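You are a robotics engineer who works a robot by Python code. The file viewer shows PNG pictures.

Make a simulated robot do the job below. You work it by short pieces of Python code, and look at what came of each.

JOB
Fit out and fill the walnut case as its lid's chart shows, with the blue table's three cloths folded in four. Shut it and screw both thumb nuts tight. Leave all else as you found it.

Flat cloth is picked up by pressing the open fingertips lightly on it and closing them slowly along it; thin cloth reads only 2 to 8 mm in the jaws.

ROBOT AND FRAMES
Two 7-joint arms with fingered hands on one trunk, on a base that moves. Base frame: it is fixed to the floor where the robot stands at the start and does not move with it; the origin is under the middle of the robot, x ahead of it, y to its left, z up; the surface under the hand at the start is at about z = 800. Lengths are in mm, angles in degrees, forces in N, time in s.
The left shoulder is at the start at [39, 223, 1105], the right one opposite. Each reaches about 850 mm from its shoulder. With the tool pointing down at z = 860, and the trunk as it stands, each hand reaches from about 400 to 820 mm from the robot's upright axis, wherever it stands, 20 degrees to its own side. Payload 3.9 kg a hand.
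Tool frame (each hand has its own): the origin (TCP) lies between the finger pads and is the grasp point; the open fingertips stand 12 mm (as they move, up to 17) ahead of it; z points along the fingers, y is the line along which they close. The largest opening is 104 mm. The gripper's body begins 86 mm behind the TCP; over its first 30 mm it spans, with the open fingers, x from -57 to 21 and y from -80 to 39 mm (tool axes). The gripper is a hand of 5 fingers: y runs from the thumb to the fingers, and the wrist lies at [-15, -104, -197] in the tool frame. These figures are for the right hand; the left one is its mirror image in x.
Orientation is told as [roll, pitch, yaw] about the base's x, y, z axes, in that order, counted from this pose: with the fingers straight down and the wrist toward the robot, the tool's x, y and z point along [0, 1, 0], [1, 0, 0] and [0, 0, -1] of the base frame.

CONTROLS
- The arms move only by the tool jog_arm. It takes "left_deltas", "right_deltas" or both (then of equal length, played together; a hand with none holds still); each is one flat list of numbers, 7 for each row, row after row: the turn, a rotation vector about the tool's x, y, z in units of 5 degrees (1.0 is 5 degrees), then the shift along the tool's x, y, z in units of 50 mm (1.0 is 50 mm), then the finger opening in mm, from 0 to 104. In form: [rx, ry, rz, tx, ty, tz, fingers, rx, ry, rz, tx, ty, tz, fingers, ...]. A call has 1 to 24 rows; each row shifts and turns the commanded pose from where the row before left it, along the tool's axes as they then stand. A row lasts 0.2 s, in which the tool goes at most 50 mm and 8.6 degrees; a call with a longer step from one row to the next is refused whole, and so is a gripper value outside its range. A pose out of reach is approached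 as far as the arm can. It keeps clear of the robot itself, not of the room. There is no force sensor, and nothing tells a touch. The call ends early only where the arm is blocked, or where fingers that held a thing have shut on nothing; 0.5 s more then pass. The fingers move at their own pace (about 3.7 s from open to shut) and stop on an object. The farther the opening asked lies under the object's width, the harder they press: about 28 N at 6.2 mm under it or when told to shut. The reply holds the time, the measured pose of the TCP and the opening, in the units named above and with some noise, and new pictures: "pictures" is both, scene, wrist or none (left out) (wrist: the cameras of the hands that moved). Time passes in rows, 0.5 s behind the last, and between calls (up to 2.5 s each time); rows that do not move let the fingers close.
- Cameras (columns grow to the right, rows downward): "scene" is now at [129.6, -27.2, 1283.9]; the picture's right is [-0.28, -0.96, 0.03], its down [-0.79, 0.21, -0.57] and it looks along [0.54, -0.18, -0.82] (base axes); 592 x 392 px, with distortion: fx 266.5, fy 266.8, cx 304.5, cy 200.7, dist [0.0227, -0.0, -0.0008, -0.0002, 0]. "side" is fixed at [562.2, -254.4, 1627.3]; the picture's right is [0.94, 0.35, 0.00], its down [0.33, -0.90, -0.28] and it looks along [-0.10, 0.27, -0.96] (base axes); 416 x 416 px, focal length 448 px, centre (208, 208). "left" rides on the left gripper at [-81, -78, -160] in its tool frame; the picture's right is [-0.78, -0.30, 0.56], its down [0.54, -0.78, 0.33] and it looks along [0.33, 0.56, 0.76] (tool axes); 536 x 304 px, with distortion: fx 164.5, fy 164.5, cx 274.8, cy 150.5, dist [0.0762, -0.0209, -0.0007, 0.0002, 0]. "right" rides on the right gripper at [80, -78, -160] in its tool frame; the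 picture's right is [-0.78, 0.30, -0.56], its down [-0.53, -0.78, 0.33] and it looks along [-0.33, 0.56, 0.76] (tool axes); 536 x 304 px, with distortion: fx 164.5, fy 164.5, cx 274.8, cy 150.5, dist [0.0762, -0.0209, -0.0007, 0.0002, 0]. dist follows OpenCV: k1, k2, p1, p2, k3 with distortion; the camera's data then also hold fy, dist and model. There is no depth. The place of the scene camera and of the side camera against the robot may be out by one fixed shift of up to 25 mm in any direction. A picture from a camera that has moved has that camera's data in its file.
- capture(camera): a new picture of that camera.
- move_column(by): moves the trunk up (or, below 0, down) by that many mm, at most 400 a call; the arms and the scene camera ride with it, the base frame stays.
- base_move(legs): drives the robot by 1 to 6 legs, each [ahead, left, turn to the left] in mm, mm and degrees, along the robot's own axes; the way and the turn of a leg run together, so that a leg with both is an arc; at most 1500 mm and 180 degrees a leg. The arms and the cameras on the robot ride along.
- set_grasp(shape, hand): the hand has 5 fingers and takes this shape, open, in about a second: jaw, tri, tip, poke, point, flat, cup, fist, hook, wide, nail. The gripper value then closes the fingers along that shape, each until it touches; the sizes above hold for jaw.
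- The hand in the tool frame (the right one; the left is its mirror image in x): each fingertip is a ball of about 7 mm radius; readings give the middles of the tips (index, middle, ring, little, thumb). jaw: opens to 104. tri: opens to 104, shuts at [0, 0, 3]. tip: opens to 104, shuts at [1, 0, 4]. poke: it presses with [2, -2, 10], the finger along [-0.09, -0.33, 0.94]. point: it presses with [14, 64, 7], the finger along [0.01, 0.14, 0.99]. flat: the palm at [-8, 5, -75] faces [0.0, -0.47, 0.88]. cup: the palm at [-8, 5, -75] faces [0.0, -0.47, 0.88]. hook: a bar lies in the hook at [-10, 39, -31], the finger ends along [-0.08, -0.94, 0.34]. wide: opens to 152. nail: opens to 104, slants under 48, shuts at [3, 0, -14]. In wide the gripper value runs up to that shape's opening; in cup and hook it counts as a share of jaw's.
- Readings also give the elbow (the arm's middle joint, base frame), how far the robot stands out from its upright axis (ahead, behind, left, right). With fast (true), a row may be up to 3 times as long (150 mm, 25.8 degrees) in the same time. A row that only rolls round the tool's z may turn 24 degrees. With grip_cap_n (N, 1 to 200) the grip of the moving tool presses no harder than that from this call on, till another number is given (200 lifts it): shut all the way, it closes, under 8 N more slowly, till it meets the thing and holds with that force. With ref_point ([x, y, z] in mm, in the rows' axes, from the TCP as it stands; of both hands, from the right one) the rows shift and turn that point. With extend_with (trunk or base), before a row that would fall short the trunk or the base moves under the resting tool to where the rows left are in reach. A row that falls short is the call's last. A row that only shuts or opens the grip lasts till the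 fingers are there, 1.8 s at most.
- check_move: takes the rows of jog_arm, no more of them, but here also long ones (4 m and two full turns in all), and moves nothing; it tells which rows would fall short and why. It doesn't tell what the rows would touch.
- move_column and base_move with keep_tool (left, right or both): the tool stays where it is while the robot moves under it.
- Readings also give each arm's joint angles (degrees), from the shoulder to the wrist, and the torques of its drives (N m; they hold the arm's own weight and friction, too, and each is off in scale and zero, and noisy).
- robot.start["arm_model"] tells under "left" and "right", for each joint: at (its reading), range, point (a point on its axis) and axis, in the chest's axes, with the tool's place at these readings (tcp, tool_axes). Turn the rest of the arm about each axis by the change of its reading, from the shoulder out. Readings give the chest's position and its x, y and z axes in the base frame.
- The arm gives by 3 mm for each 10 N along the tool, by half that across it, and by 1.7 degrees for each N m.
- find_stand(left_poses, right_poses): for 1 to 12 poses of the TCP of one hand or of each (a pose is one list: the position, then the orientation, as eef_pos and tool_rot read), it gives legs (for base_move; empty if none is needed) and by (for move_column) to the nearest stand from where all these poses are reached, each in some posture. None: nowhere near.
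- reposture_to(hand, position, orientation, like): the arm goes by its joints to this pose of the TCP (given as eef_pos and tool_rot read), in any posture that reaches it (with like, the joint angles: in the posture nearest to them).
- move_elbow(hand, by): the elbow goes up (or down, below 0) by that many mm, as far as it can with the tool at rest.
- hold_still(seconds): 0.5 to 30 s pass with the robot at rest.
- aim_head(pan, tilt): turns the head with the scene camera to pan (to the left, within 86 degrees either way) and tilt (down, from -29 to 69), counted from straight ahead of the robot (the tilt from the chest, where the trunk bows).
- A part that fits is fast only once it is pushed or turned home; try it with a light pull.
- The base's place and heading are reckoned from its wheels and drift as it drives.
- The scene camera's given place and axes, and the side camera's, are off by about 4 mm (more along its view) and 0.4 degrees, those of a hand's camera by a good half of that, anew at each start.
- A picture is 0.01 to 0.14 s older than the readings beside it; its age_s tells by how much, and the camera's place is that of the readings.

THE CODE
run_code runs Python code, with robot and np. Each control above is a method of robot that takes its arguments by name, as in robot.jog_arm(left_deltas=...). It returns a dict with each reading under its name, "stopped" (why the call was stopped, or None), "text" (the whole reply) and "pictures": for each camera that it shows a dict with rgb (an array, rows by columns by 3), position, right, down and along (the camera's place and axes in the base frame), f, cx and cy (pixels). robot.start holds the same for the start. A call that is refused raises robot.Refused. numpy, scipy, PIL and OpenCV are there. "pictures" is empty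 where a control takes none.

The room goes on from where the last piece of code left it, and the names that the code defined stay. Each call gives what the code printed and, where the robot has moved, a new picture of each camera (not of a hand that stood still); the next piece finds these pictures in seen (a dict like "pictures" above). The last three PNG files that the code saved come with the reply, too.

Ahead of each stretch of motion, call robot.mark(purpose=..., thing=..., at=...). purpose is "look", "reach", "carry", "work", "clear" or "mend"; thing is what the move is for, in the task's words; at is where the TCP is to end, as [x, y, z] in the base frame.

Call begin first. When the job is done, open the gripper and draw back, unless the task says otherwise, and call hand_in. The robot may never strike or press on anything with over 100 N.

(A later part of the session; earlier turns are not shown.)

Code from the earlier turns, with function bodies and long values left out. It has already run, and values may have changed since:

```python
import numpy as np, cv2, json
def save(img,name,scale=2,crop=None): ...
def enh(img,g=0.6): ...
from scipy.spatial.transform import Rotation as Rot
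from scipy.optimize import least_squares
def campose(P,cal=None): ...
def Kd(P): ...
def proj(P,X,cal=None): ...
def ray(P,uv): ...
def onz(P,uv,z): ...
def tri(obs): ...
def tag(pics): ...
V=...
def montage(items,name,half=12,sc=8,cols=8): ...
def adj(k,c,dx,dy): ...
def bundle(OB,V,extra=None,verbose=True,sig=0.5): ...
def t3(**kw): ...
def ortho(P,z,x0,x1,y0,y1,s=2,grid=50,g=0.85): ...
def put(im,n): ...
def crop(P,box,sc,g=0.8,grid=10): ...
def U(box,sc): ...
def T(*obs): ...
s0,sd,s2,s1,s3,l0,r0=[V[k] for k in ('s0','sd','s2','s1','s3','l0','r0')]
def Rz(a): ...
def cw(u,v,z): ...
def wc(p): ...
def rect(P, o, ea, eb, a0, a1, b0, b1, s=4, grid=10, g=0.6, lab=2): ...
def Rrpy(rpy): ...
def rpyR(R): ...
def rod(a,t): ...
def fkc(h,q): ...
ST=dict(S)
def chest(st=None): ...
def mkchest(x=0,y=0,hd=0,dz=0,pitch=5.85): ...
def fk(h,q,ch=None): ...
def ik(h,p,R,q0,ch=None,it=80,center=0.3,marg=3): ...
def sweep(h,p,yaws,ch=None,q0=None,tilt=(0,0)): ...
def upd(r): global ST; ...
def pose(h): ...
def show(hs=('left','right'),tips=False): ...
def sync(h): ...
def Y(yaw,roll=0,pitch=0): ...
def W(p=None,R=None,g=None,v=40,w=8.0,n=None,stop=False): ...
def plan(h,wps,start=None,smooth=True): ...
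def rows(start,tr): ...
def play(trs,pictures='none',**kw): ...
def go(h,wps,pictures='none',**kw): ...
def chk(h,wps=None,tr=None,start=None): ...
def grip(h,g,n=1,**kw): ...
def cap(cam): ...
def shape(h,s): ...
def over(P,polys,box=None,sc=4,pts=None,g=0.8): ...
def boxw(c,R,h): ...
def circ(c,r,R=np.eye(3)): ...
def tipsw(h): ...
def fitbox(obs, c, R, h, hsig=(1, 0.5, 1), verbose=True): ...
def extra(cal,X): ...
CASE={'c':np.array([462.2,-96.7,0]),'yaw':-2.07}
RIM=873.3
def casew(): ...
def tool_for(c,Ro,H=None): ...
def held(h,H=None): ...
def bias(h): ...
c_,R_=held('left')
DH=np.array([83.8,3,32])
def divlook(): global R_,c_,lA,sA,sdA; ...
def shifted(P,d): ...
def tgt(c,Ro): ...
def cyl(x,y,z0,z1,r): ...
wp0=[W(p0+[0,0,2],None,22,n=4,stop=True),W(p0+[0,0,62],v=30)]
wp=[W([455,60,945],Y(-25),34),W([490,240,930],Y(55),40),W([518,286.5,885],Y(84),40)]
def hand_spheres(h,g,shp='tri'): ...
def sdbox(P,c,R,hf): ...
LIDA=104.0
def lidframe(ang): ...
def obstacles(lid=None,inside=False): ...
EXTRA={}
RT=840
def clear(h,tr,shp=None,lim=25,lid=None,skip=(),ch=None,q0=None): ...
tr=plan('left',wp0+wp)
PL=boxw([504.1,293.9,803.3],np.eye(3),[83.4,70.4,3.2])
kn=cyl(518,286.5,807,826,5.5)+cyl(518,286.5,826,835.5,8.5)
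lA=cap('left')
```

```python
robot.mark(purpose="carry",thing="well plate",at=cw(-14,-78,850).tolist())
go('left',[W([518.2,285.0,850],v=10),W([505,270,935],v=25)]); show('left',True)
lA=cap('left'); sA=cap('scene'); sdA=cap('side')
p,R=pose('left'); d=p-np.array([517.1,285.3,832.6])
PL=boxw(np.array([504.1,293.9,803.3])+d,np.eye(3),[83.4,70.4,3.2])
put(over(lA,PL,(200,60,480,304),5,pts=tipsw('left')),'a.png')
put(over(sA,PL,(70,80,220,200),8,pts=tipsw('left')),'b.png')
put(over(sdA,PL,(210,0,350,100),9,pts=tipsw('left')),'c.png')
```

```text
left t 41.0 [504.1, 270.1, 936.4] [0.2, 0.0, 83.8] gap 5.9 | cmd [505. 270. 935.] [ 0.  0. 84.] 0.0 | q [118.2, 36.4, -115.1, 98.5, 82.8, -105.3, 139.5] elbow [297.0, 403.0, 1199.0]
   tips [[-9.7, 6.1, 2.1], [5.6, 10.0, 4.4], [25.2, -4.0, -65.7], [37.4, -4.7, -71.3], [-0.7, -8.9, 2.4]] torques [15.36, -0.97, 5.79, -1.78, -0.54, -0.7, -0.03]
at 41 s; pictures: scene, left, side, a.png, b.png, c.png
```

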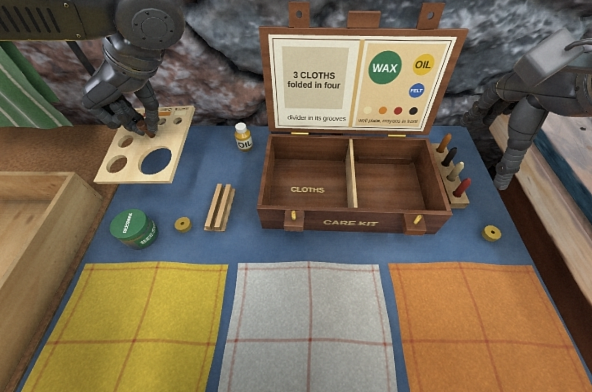

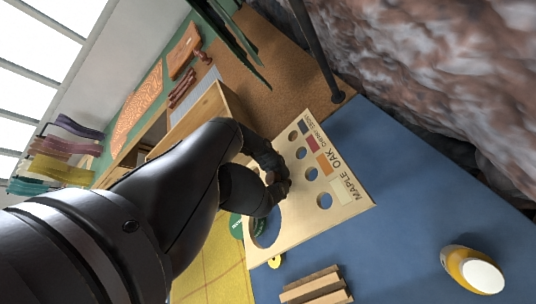

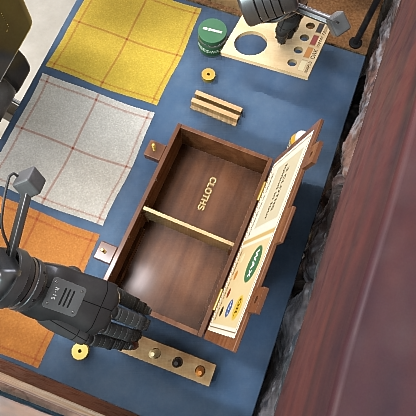

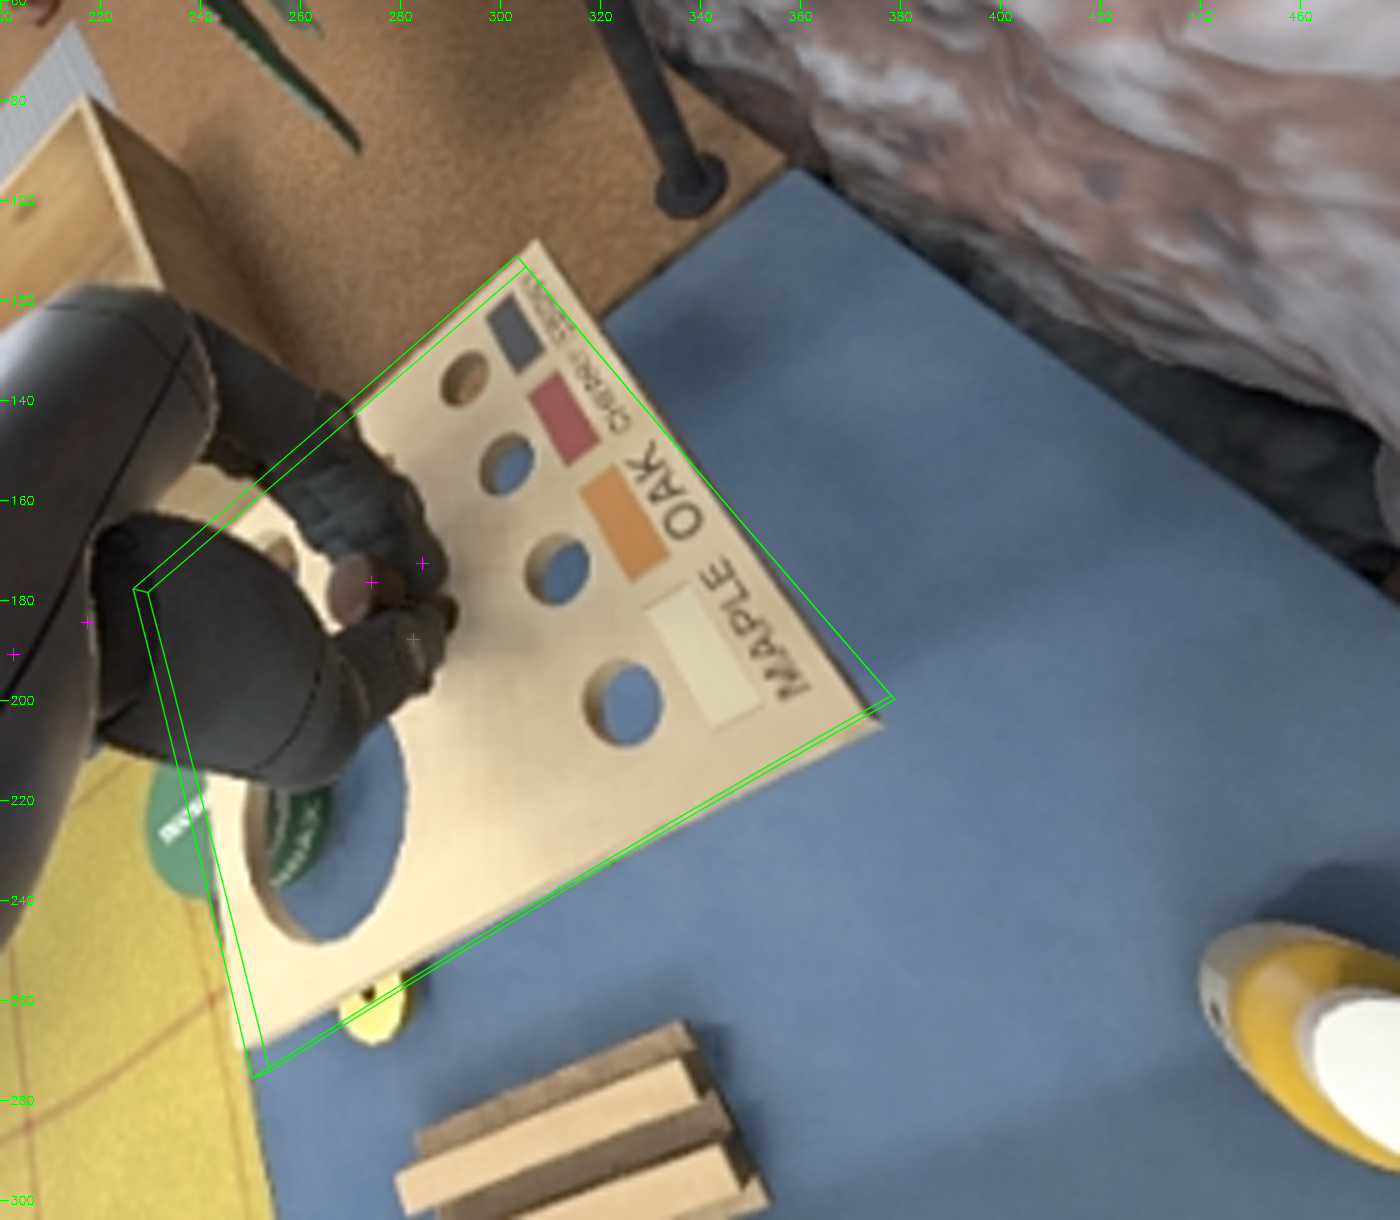

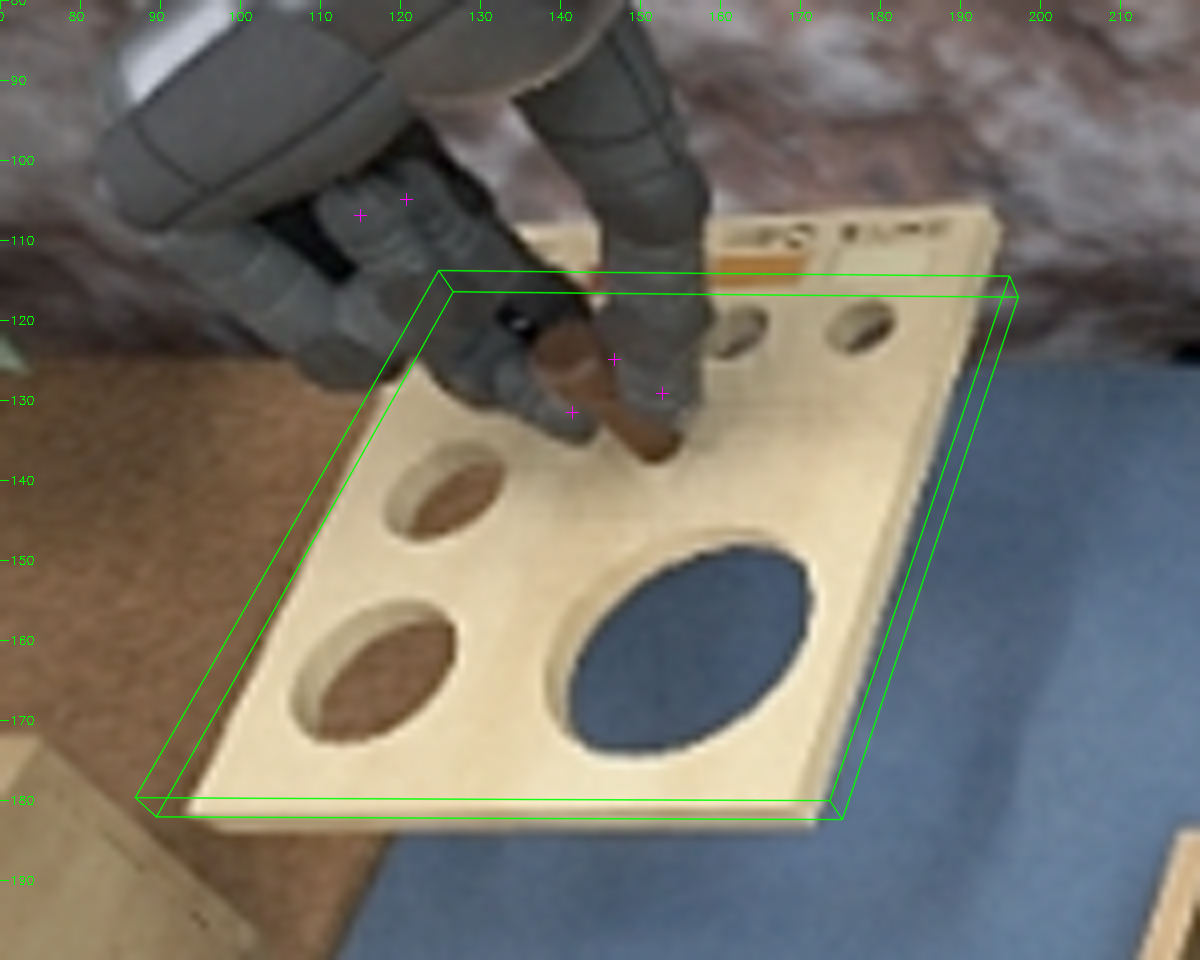

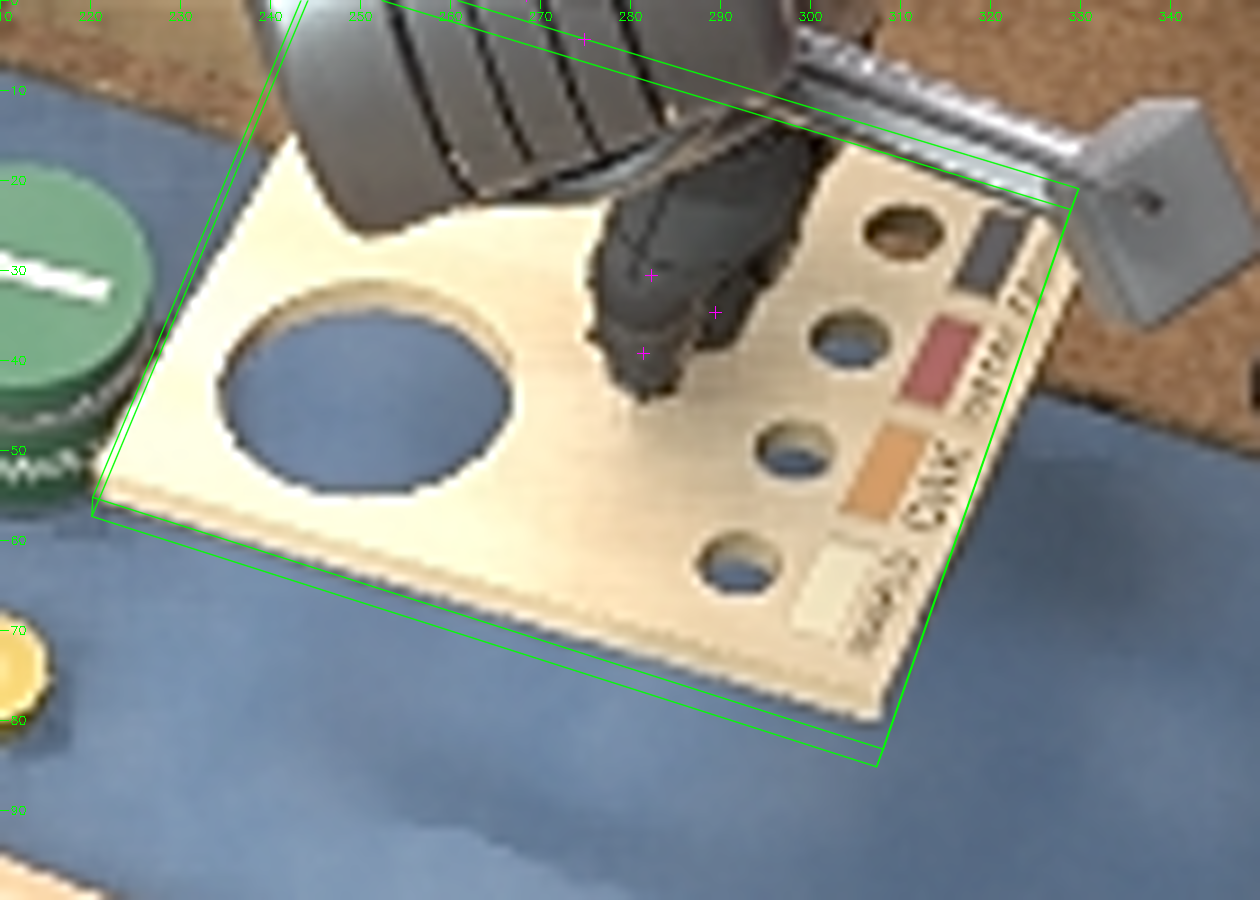

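```python
PP={'black':(-46.2,-48.6),'red':(-46.2,-16.4),'orange':(-46.2,15.7),'cream':(-46.2,48.1),'wax':(40.6,29.9),'oil':(47.6,-40.4),'felt':(-1.9,-42.4),
 'FR':(-83.4,-70.4),'FL':(-83.4,70.4),'BL':(83.4,70.4),'BR':(83.4,-70.4),'knob':(-13.9,7.4)}
PR={'black':8.5,'red':8.5,'orange':8.5,'cream':8.5,'wax':30,'oil':19,'felt':14.5}
def fitpts(obs,c,R,verbose=True):
    def f(x):
        Rr=Rot.from_rotvec(np.radians(x[3:6])).as_matrix()@R
        return np.concatenate([(proj(P,c+x[:3]+Rr@np.array(s,float))[0]-uv)/0.4 for P,uv,s in obs])
    s=least_squares(f,np.zeros(6),loss='soft_l1',f_scale=1.5); x=s.x
    if verbose: print('res px',np.round(s.fun*.4,1))
    return c+x[:3],Rot.from_rotvec(np.radians(x[3:6])).as_matrix()@R
def pobs(P,u,**kw): return [(P,u(*xy),PP[k]+(0,)) for k,xy in kw.items()]
def platew(c,R,th=6.4):
    return boxw(c+R@np.array([0,0,-th/2]),R,[83.4,70.4,th/2])+[circ(c+R@np.array(PP[k]+(0,)),r,R) for k,r in PR.items()]
def incase(c,R): return wc(c),np.degrees(Rot.from_matrix(Rz(CASE['yaw']).T@R).as_rotvec())
obs=pobs(lA,U((200,60),5),FR=(537,239),FL=(872,712),BL=(237,1050),black=(464,380),red=(506,464),orange=(557,569),cream=(623,704))
obs+=pobs(sA,U((70,80),8),FL=(988,205),BL=(805,805),BR=(187,805),cream=(860,326),oil=(374,671),felt=(446,490),wax=(680,642))
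obs+=pobs(sdA,U((210,0),9),BL=(95,470),FL=(882,697),black=(903,231),red=(849,339),orange=(793,449),cream=(737,563),wax=(366,388))
pc,pR=fitpts(obs,np.array([504.1,293.9,806.5])+d,Rz(180))
print(pc,np.degrees(Rot.from_matrix(pR@Rz(180)).as_rotvec()))
p,R=pose('left'); HOLD=(R.T@(pc-p),R.T@pR); print(HOLD[0])
db,dRb=np.array([-1,.7,1.3]),np.eye(3)
w1=tool_for(cw(0,-84,RIM+6.4+14),Rz(CASE['yaw'])); print(w1[0],rpyR(w1[1]))
# level first, then turn
Rl=Rz(180)@HOLD[1].T
wp=[W([465,215,945],Rz(-50)@Rl,w=7),W([440,110,950],Rz(-110)@Rl,w=7),W([w1[0][0]-4,-60,945],Rz(-165)@Rl,w=7),W([w1[0][0],w1[0][1]+8,935],w1[1],w=6,v=30),W(w1[0]-db,w1[1],v=10)]
tr=plan('left',wp); print(len(tr),chk('left',tr=tr)); clear('left',tr)
def heldclear(tr,pts,H=None,lim=25,skip=()):
    H=H or HOLD; O=obstacles(); best={}
    for i,(p,R,g) in enumerate(tr):
        P=p+R@H[0]+np.array(pts)@(R@H[1]).T
        for k,(c,Rb,hf) in O.items():
            d=sdbox(P,c,Rb,hf).min()
            if k not in skip and (k not in best or d<best[k][0]): best[k]=(round(float(d),1),i)
    print('held',{k:v for k,v in best.items() if v[0]<lim})
ppts=[(u,v,-6.4) for u in np.linspace(-83,83,12) for v in np.linspace(-70,70,11)]
heldclear(tr,ppts)
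```

```text
res px [ 0.1 -0.1  0.5  0.9  0.2  0.4  0.1 -0.1 -0.  -0.1 -0.  -0.4 -0.1 -1.   0.3  0.2 -0.9  0.3 -0.   1.1  0.5  0.4  0.2  0.1  0.1  0.2  0.  -0.4 -0.3 -0.   0.1
 -0.2 -0.1 -0.3  0.  -0.4  0.2 -0.3  0.2 -0.2 -0.1 -0.3]
[493.6 278.8 913.4] [-7.3 -7.7 -4. ]
[11.3  7.5 23. ]
[ 445.5 -169.6  913.8] [  8.4  -6.7 -94.7]
31 every row is in reach
left fingertips at the last pose, as now bent (base frame): [[437.0, -175.0, 910.0], [451.0, -180.0, 911.0], [462.0, -159.0, 981.0], [473.0, -158.0, 988.0], [446.0, -161.0, 910.0]]
ik err 0.0 margin 11 end q [ 104.    7. -102.   87.  107.  -36.  -23.] {}
held {'lid': (4.2, 21), 'front': (13.0, 30), 'back': (12.6, 30), 'rwall': (12.9, 30), 'div': (16.7, 30), 'studL': (24.8, 23), 'studR': (9.8, 29)}
at 41 s; pictures: scene, side
```

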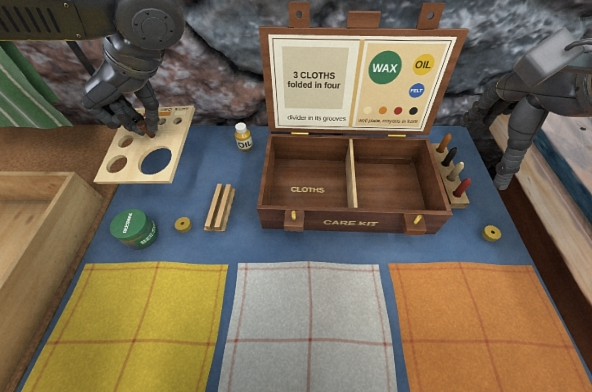

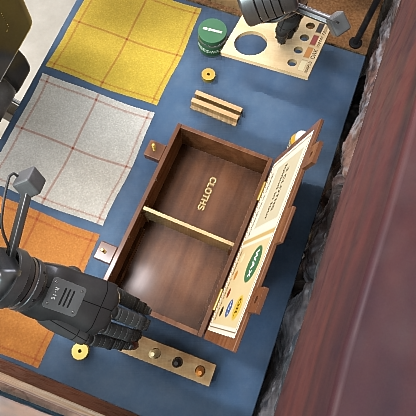

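```python
wp=[W([455,215,945],Rz(-50)@Rl,w=7),W([420,110,950],Rz(-115)@Rl,w=7),W([422,-60,948],Rz(-172)@Rl,w=7),W([w1[0][0]-4,w1[0][1]+8,935],w1[1],w=6,v=30),W(w1[0]-db,w1[1],v=8)]
tr=plan('left',wp); clear('left',tr); heldclear(tr,ppts)
play({'left':tr}); show('left',True)
def platelook():
    global lA,sdA,sA,rA,c_,R_
    lA=cap('left'); sdA=cap('side'); sA=cap('scene'); rA=cap('right')
    c_,R_=held('left'); print('model',incase(c_,R_))
    D0=platew(c_,R_)
    put(over(lA,D0+casew(),(180,60,420,260),6,g=0.7),'a.png')
    put(np.hstack([over(sdA,D0+casew(),(95,205,245,345),6,g=0.7),over(sA,D0+casew(),(330,110,470,250),6,g=0.7)]),'b.png')
    put(over(rA,D0+casew(),(90,60,290,240),7,g=0.7),'c.png')
platelook()
```

```text
ik err 0.0 margin 8 end q [ 105.    7. -102.   87.  107.  -35.  -23.] {}
held {'lid': (12.5, 32), 'front': (13.0, 32), 'back': (12.6, 32), 'rwall': (12.9, 32), 'div': (16.7, 32), 'studR': (8.0, 30)}
left t 48.7 [444.0, -171.6, 919.0] [8.5, -5.6, -94.6] gap 0.0 | cmd [ 446.5 -170.3  912.5] [  8.4  -6.7 -94.7] 0.0 | q [106.8, 6.6, -103.6, 87.7, 108.8, -35.3, -22.6] elbow [362.0, 241.0, 1163.0]
   tips [[-9.1, 2.0, 1.3], [9.9, -0.5, 0.7], [25.2, -4.0, -65.7], [37.4, -4.7, -71.3], [-0.5, 0.9, -0.4]] torques [12.62, 0.91, 3.73, -0.98, -0.29, 0.66, -0.07]
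model (array([ -1.3, -85.6, 898.7]), array([ 1.1, -0.1,  0.1]))
at 49 s; pictures: scene, left, side, a.png, b.png, c.png
```

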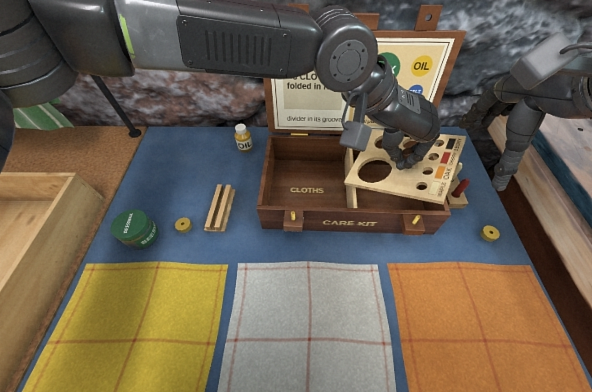

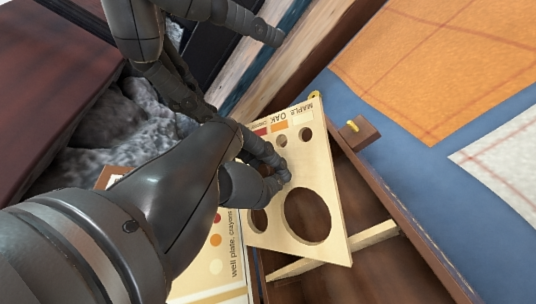

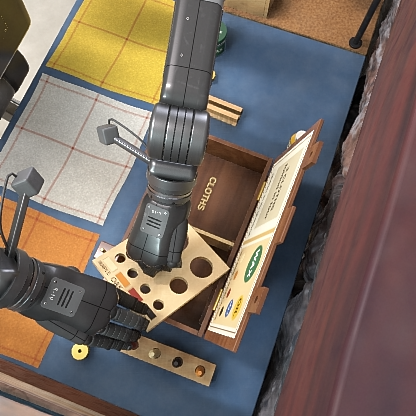

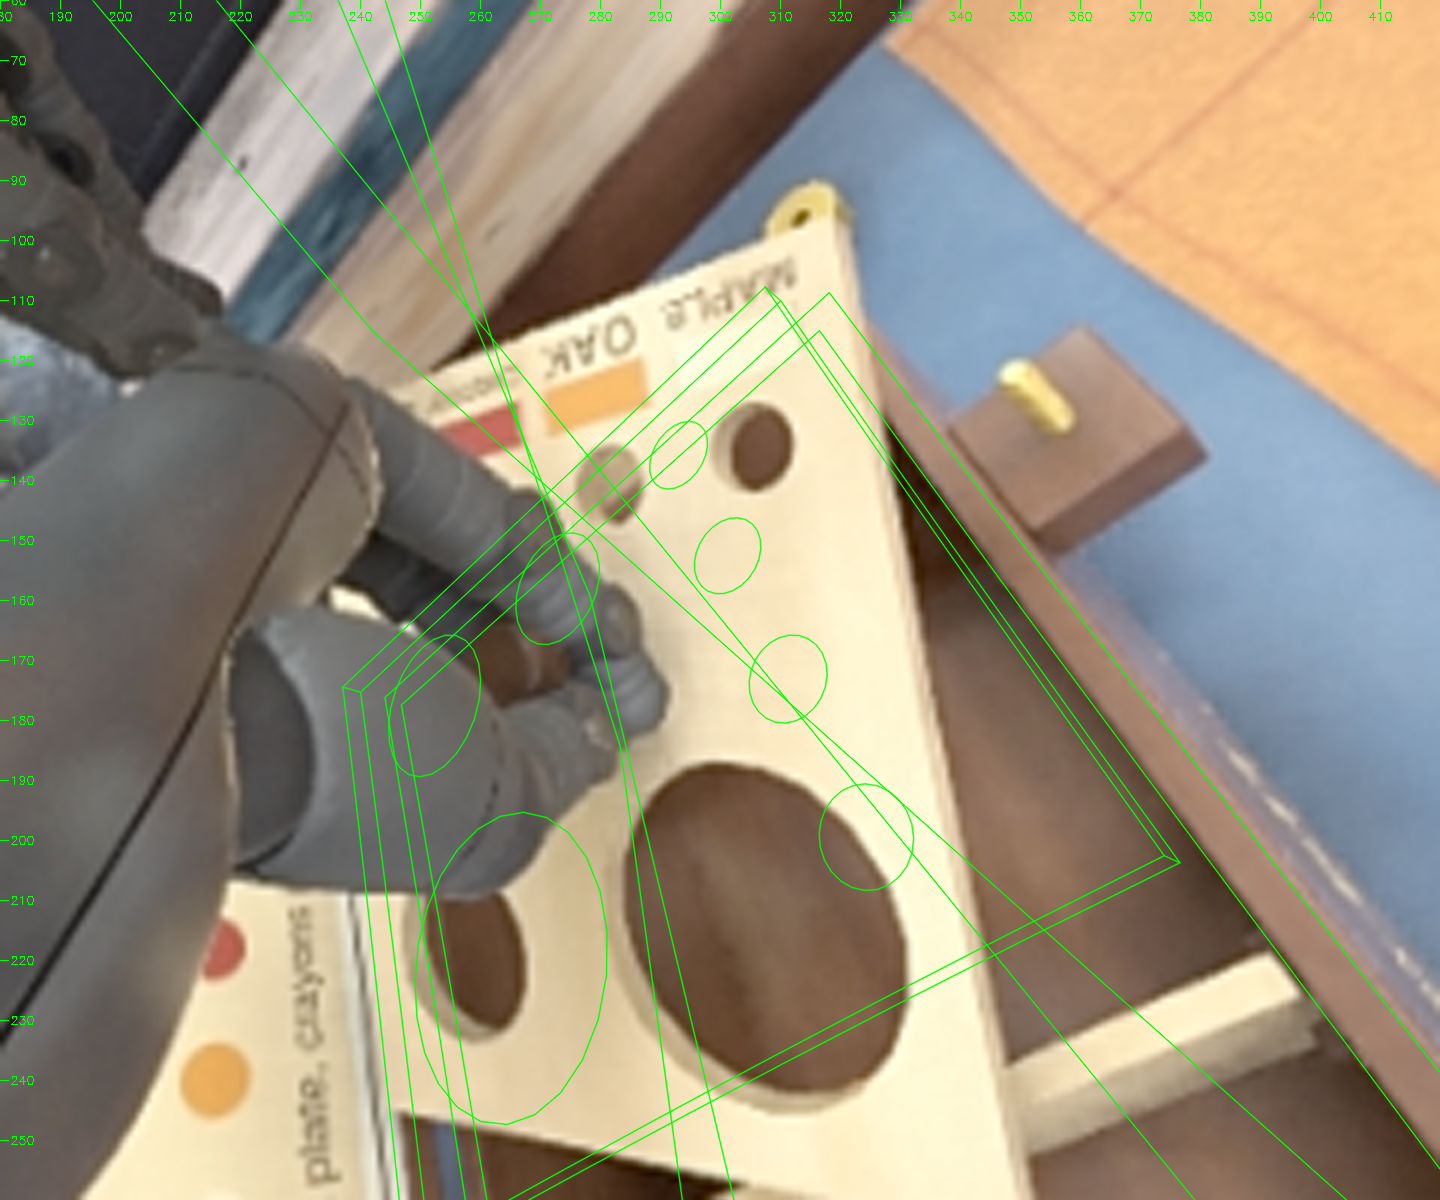

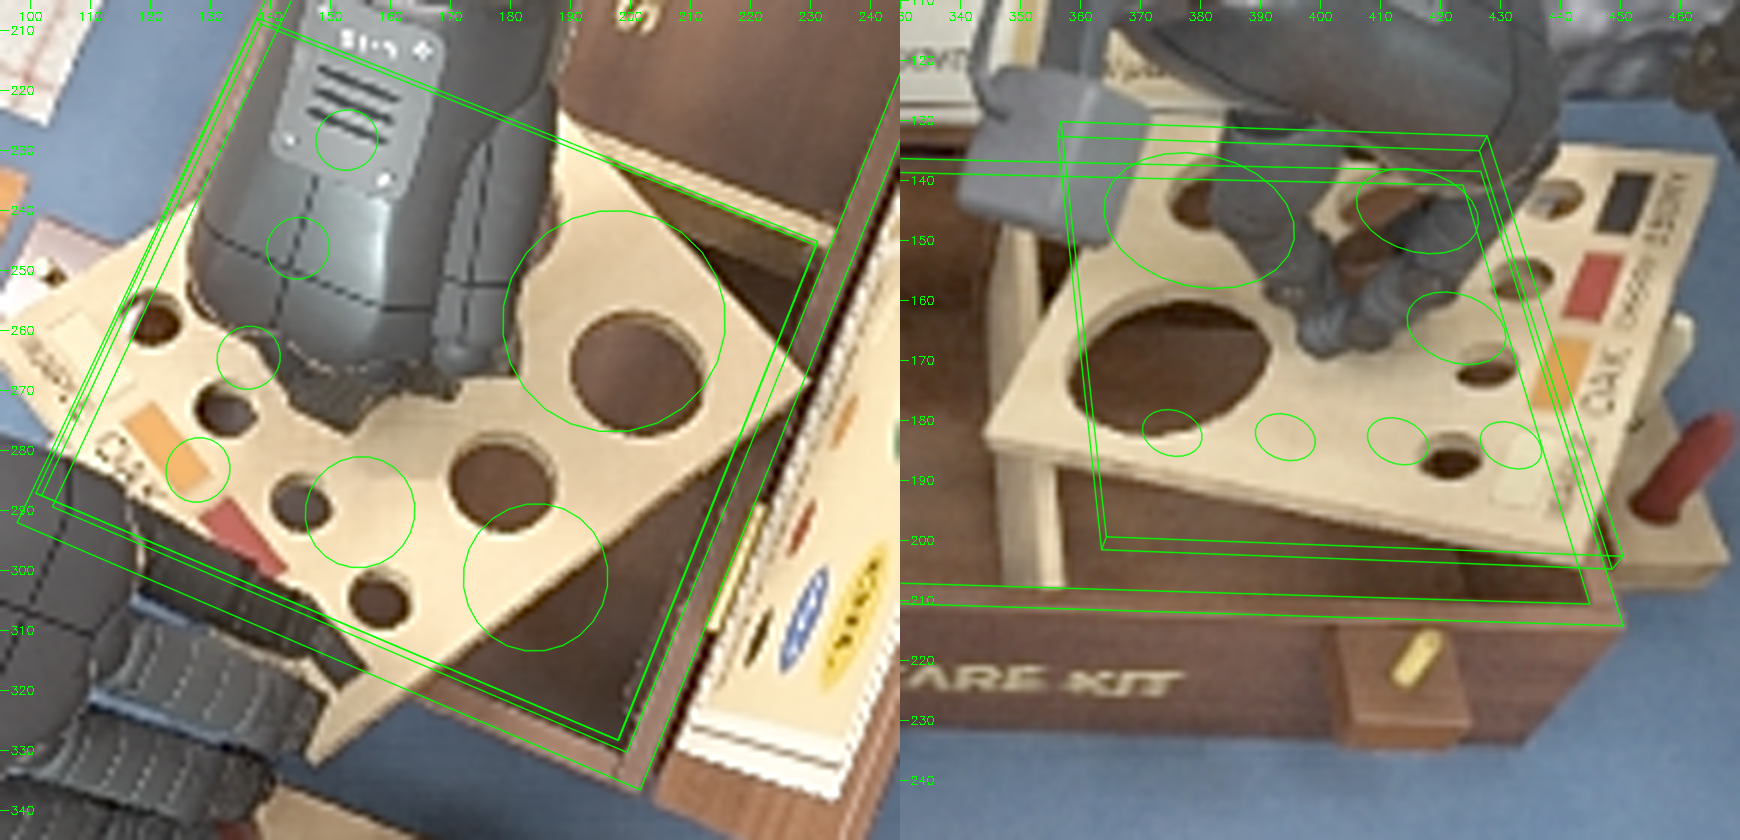

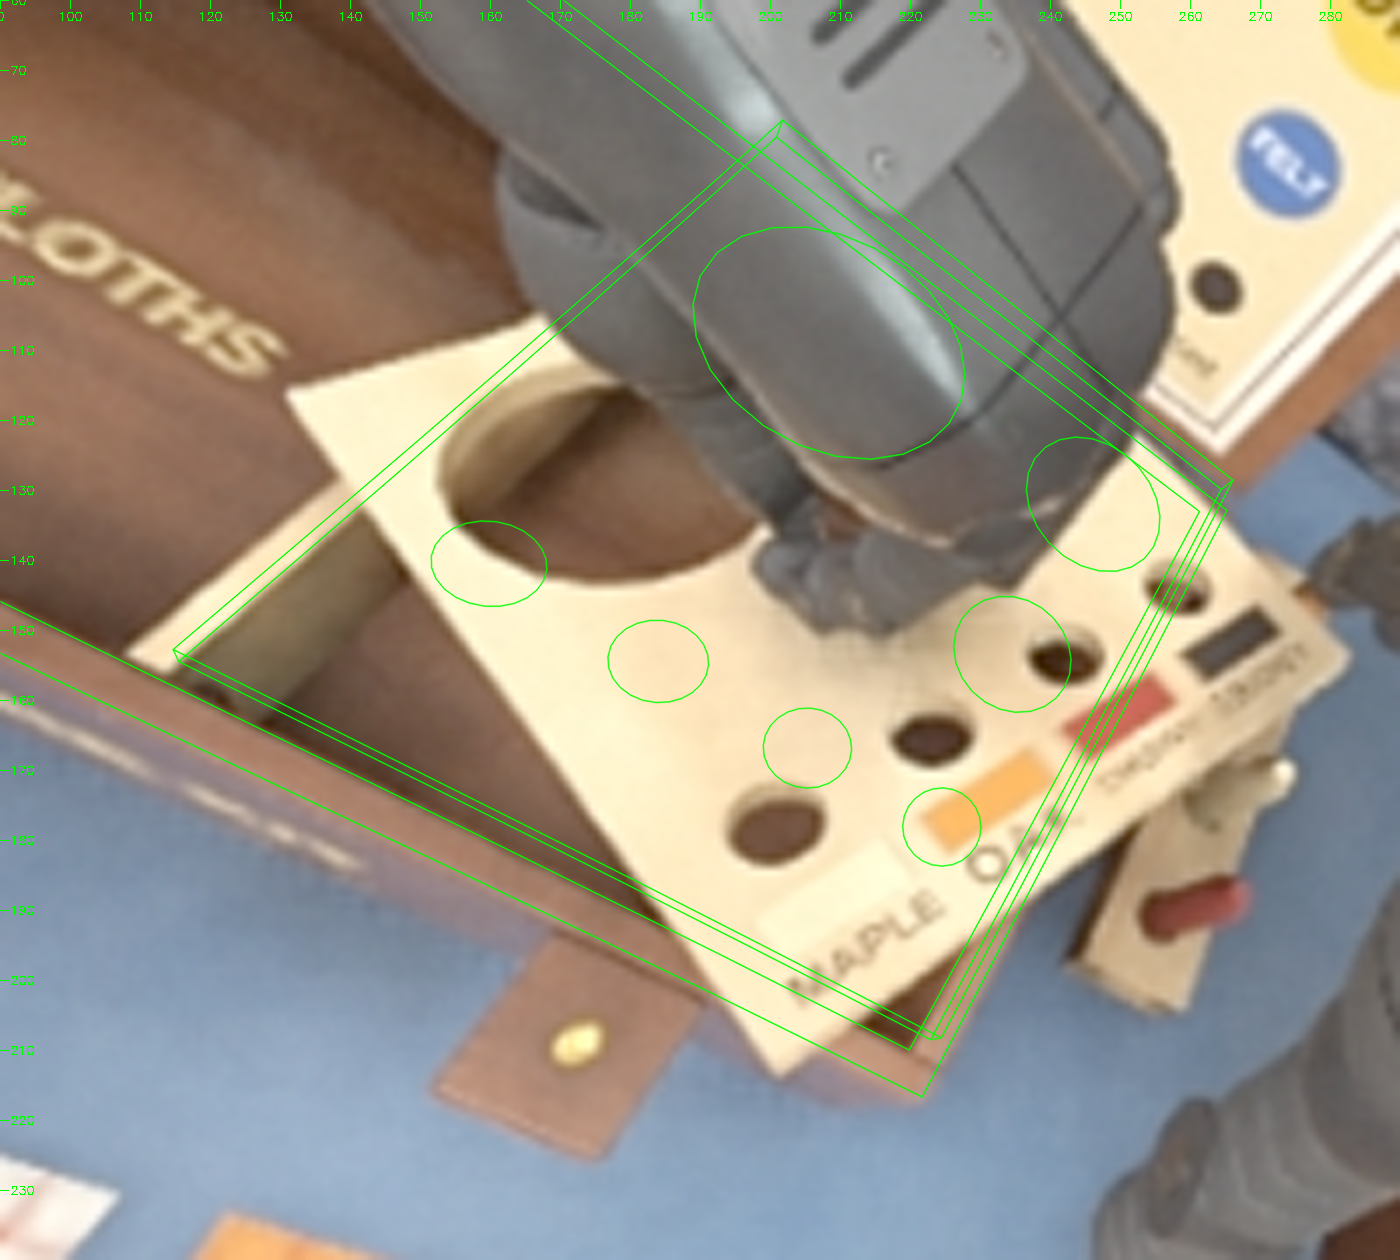

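```python
obs=pobs(lA,U((180,60),6),FL=(836,222),cream=(754,446),orange=(609,483),wax=(765,937))
obs+=pobs(sA,U((330-150,110),6),BL=(985,432),FR=(1717,157),cream=(1450,455),orange=(1486,362),red=(1523,279),black=(1556,199),wax=(1170,362))
obs+=pobs(sdA,U((95,205),6),BL=(560,110),BR=(808,381),FR=(308,762),cream=(150,317),orange=(226,407),red=(301,502),black=(380,598),felt=(502,487),oil=(638,373))
obs+=pobs(rA,U((90,60),7),BL=(286,396),FL=(780,1077),FR=(1351,654),cream=(775,826),orange=(931,738),red=(1065,655),black=(1177,586))
pc,pR=fitpts(obs,cw(0,-85,895),Rz(65))
print(incase(pc,pR), Rot.from_matrix(Rz(CASE['yaw']).T@pR).as_euler('ZYX',degrees=True))
for k in ('FL','FR','BL','BR'): print(k,wc(pc+pR@np.array(PP[k]+(-6.4,))))
p,R=pose('left')
for z in (0,19,29): print('knob',z,wc(pc+pR@np.array(PP['knob']+(z,))),'tool',R.T@(pc+pR@np.array(PP['knob']+(z,))-p))
print([pR.T@(t-pc) for t in tipsw('left')])
put(crop(lA,(215,125,315,215),12,0.55),'a.png')
put(crop(sA,(365,120,445,190),14,0.55),'b.png')
put(crop(cap('side'),(190,230,260,300),14,0.7),'c.png')
```

```text
res px [ -0.   -1.5  -0.7  -0.7  -0.4  -0.9  -6.1  -4.   -0.2   0.5   0.7  -0.   -0.6   1.4  -0.3   1.4  -0.6   0.7  -0.4   0.1  -0.8  -0.7 -12.1 -13.3   1.1   0.1
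   0.7  -1.3   0.8   0.7   0.4   0.6   0.3   0.    0.1  -0.1   0.2  -1.    0.8  -0.    1.    0.2  -1.9  -0.4   0.    0.8  -0.1   0.2   0.1  -0.4  -0.2   0.3
   0.2   0.5]
(array([ -5.9, -87.7, 910.2]), array([-18.4,  12. ,  61.3])) [60.5 18.7 -9.5]
FL [-107.1 -127.7  920. ]
FR [  17.4 -189.6  942. ]
BL [-29.3   9.8 866.4]
BR [ 95.2 -52.2 888.5]
knob 0 [-18.9 -95.8 913.5] tool [-3.6 19.8  7. ]
knob 19 [-18.7 -89.1 931.3] tool [ -0.9  14.8 -11.1]
knob 29 [-18.5 -85.5 940.6] tool [  0.4  12.2 -20.7]
[array([-2.2, 19.9,  9.4]), array([ 7.2,  3.7, 13.3]), array([-3.6, -7.6, 79.7]), array([  0.1, -18.3,  86.9]), array([ 1.6, 12.6, 12.5])]
at 49 s; pictures: a.png, b.png, c.png
```

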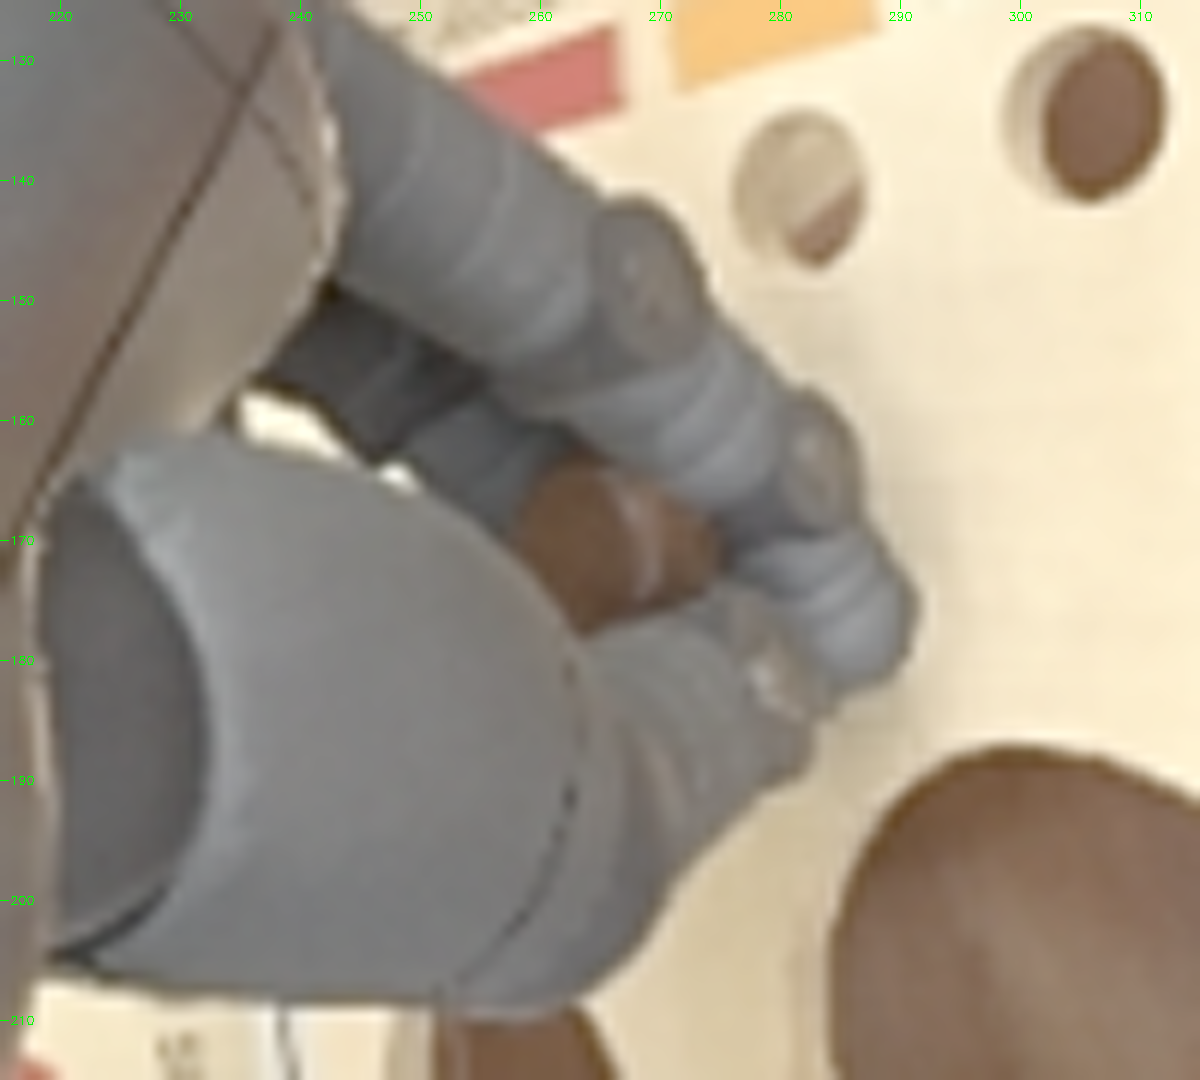

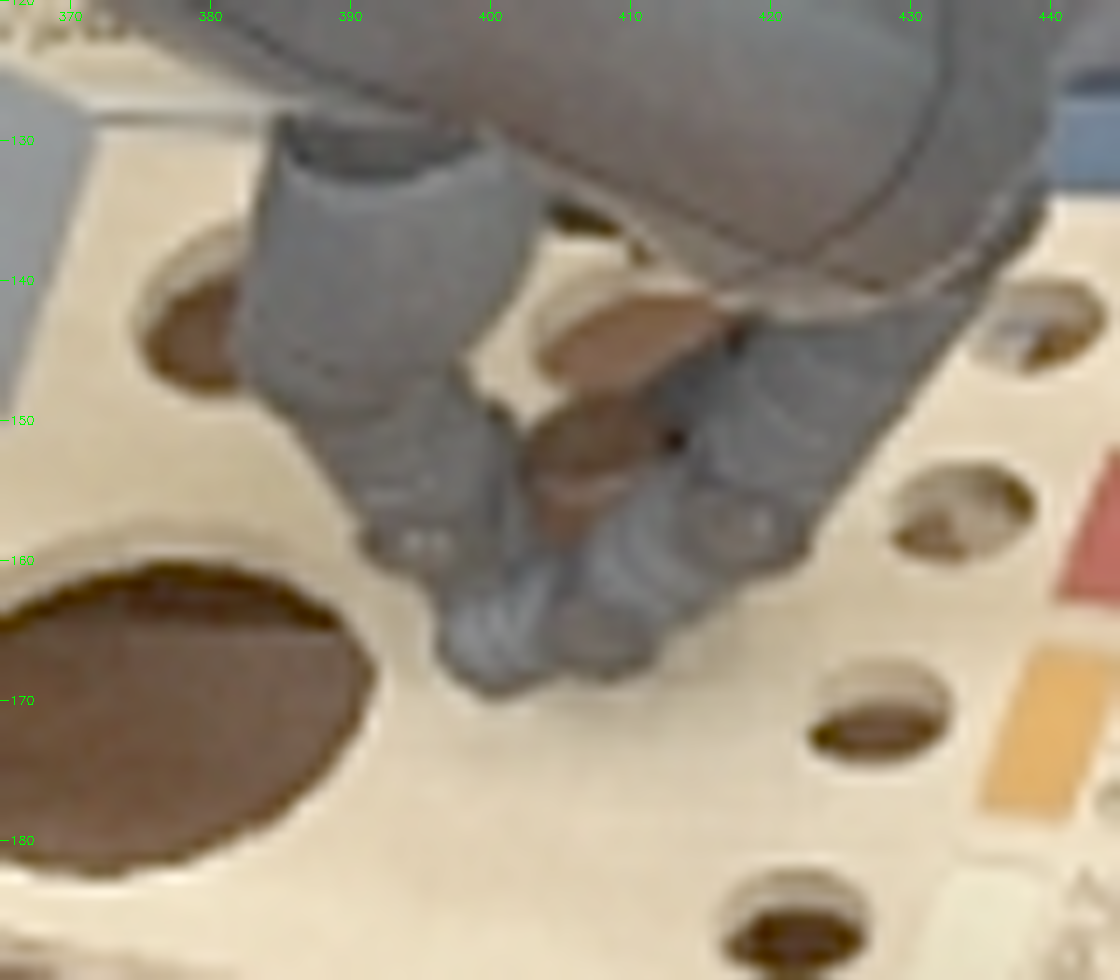

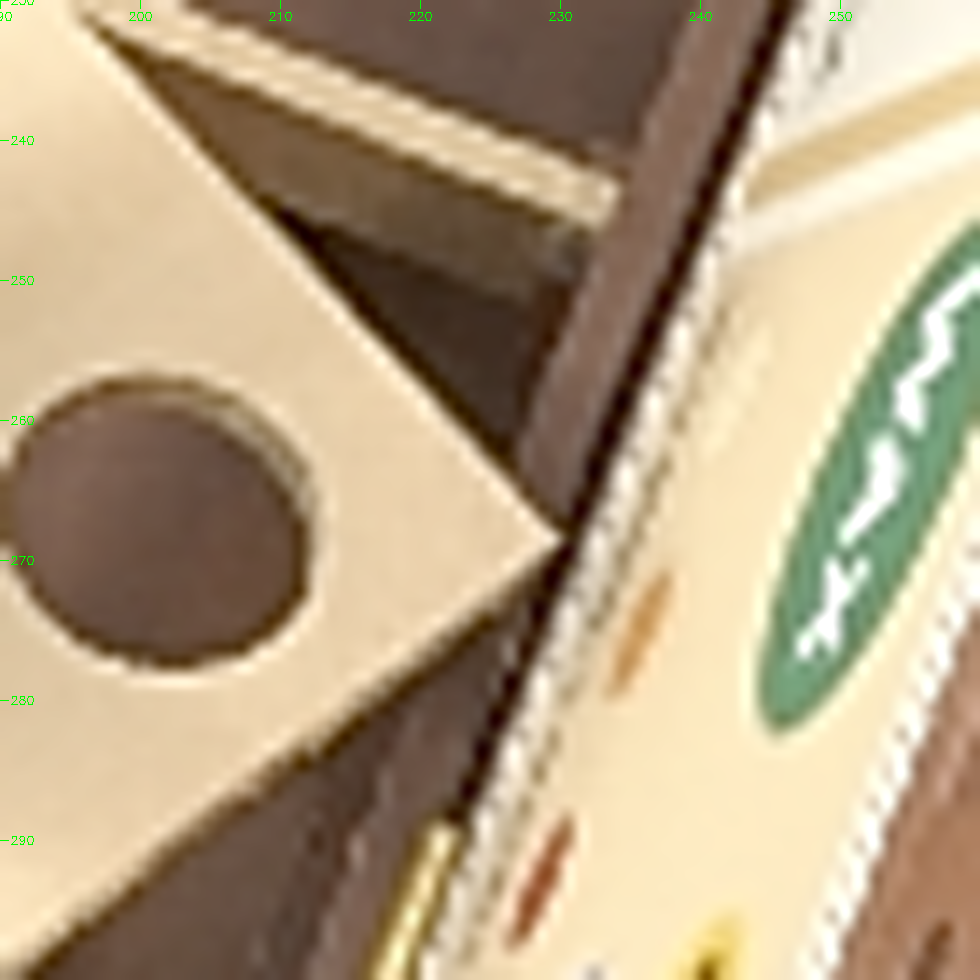

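```python
obs=[o for o in obs if np.abs(proj(o[0],pc+pR@np.array(o[2]))[0]-o[1]).max()<3]
pc,pR=fitpts(obs,pc,pR,False)
p,R=pose('left'); HOLD=(R.T@(pc-p),R.T@pR)
yawp=Rot.from_matrix(pR).as_euler('ZYX',degrees=True)[0]; print(yawp)
t1=tool_for(cw(-10,-90,RIM+6.4+8),Rz(yawp-1)); print(t1[0],rpyR(t1[1]))
pm=(p+t1[0])/2+[0,0,3]; Rm=Rot.from_matrix([R,t1[1]]).mean().as_matrix()
trl=plan('left',[W(p+[0,0,1],R,n=2),W(pm,Rm,w=4,v=8),W(t1[0],t1[1],w=4,v=8)])
trr=plan('right',[W([415,-335,985],Y(25),104,v=35),W([430,-345,975],Y(60),104)])
print(chk('left',tr=trl)); clear('left',trl); heldclear(trl,ppts); print(chk('right',tr=trr)); clear('right',trr)
def handgap(trl,trr):
    n=max(len(trl),len(trr)); out=[]
    for i in range(n):
        pl,Rl_,gl=trl[min(i,len(trl)-1)]; pr,Rr,gr=trr[min(i,len(trr)-1)]
        C1,r1,n1=hand_spheres('left',gl,ST['left_shape']); C2,r2,n2=hand_spheres('right',gr,ST['right_shape'])
        D=np.linalg.norm((pl+C1@Rl_.T)[:,None]-(pr+C2@Rr.T)[None],axis=2)-r1[:,None]-r2[None]; j=np.unravel_index(D.argmin(),D.shape)
        out.append((round(float(D.min())),n1[j[0]],n2[j[1]],i))
    print('hands',min(out))
handgap(trl,trr)
```

```text
58.58138488269392
[ 440.1 -177.1  899.7] [  8.5  15.1 -97.1]
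every row is in reach
left fingertips at the last pose, as now bent (base frame): [[430.0, -176.0, 898.0], [449.0, -177.0, 901.0], [452.0, -192.0, 968.0], [463.0, -195.0, 975.0], [438.0, -178.0, 900.0]]
ik err 0.0 margin 17 end q [101.  -6. -95.  74.  97. -63. -21.] {}
held {'lid': (-0.2, 0), 'front': (7.9, 8), 'back': (7.4, 0), 'rwall': (7.9, 8), 'div': (-0.8, 1), 'studR': (-5.1, 8)}
every row is in reach
right fingertips at the last pose, as now bent (base frame): [[452.0, -292.0, 973.0], [468.0, -299.0, 972.0], [483.0, -307.0, 976.0], [495.0, -316.0, 995.0], [399.0, -395.0, 974.0]]
ik err 0.0 margin 10 end q [-23. 107.  29. 104. 130. -59. -47.] {}
hands (43, 'finger', 'finger', 0)
at 49 s; pictures: scene, side
```

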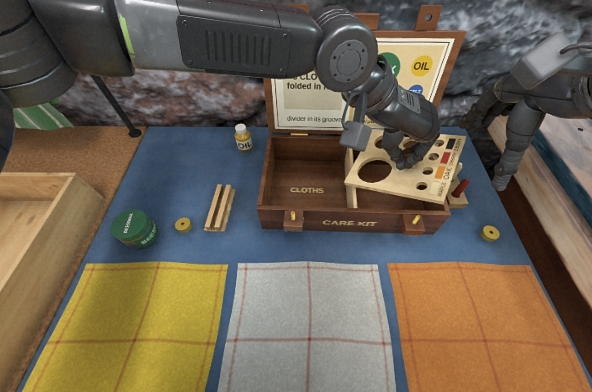

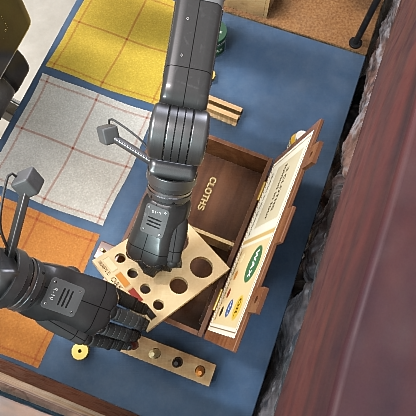

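```python
robot.mark(purpose="mend",thing="well plate",at=(t1[0]-[0,0,8]).tolist())
play({'left':trl,'right':trr}); show(tips=True)
def platelook(bl=(180,60,420,260),br=(120,40,380,240),draw=True,h='left'):
    global lA,sdA,sA,rA,c_,R_
    lA=cap('left'); sdA=cap('side'); sA=cap('scene'); rA=cap('right')
    c_,R_=held(h); print('model',incase(c_,R_))
    D0=platew(c_,R_) if draw else []
    put(over(lA,D0+casew(),bl,6,g=0.7),'a.png')
    put(np.hstack([over(sdA,D0+casew(),(95,205,245,345),6,g=0.7),over(sA,D0+casew(),(330,110,480,250),6,g=0.7)]),'b.png')
    put(over(rA,D0+casew(),br,6,g=0.7),'c.png')
def casew():
    L=[]
    for hu,hv in ((92,165),(85,157.5)):
        cs=[cw(a*hu,b*hv,RIM) for a,b in ((-1,-1),(1,-1),(1,1),(-1,1),(-1,-1))]
        for i in range(4): L.append(list(np.linspace(cs[i],cs[i+1],5)))
    return L
def over(P,polys,box=None,sc=4,pts=None,g=0.8):
    H,Wd=P['rgb'].shape[:2]; box=box or (0,0,Wd,H)
    im=crop(P,box,sc,g,grid=20 if sc<6 else 10); o,Rc=campose(P)
    for pl in polys:
        pl=np.array(pl,float); q=np.concatenate([np.linspace(pl[i],pl[i+1],8) for i in range(len(pl)-1)])
        cc=(q-o)@Rc; ok=(cc[:,2]>5)&(np.hypot(cc[:,0],cc[:,1])<1.9*cc[:,2])
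        uv=np.round(((proj(P,q)-np.array(box[:2]))*sc-0.5)*16)
        for i in range(len(q)-1):
            if ok[i] and ok[i+1]: cv2.line(im,tuple(uv[i].astype(int).tolist()),tuple(uv[i+1].astype(int).tolist()),(0,255,0),1,cv2.LINE_AA,4)
    for p in (pts if pts is not None else []):
        uv=(proj(P,p)[0]-np.array(box[:2]))*sc-0.5
        if np.abs(uv).max()<1e4: cv2.drawMarker(im,tuple(np.round(uv).astype(int).tolist()),(255,0,255),cv2.MARKER_CROSS,12,1)
    return im
platelook()
```

```text
left t 51.9 [439.0, -177.4, 901.7] [8.6, 15.3, -97.2] gap 0.0 | cmd [ 440.1 -177.1  899.7] [  8.5  15.1 -97.1] 0.0 | q [109.4, -7.0, -104.2, 75.5, 107.4, -55.3, -22.1] elbow [354.0, 164.0, 1175.0]
   tips [[-9.0, 2.3, 2.7], [9.9, -0.5, 0.7], [25.2, -4.0, -65.7], [37.4, -4.7, -71.3], [-0.5, 0.9, -0.4]] torques [14.04, 2.31, 5.71, -2.11, 0.11, 0.59, 0.03]
right t 51.9 [428.9, -344.1, 975.6] [0.1, -0.1, 59.8] gap 103.1 | cmd [ 430. -345.  975.] [ 0.  0. 60.] 104.0 | q [-20.1, 106.9, 26.9, 104.8, 130.6, -58.1, -46.3] elbow [101.0, -534.0, 1190.0]
   tips [[5.7, 56.7, 3.3], [-10.3, 58.7, 4.3], [-28.3, 58.7, -0.4], [-43.1, 57.1, -19.4], [-0.3, -59.1, 1.7]] torques [7.88, 13.59, 8.6, -1.67, 0.6, 0.51, -0.01]
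model (array([-11.1, -90.3, 889.7]), array([ 0.2, -0.2, 59.5]))
at 52 s; pictures: scene, right, left, side, a.png, b.png, c.png
```

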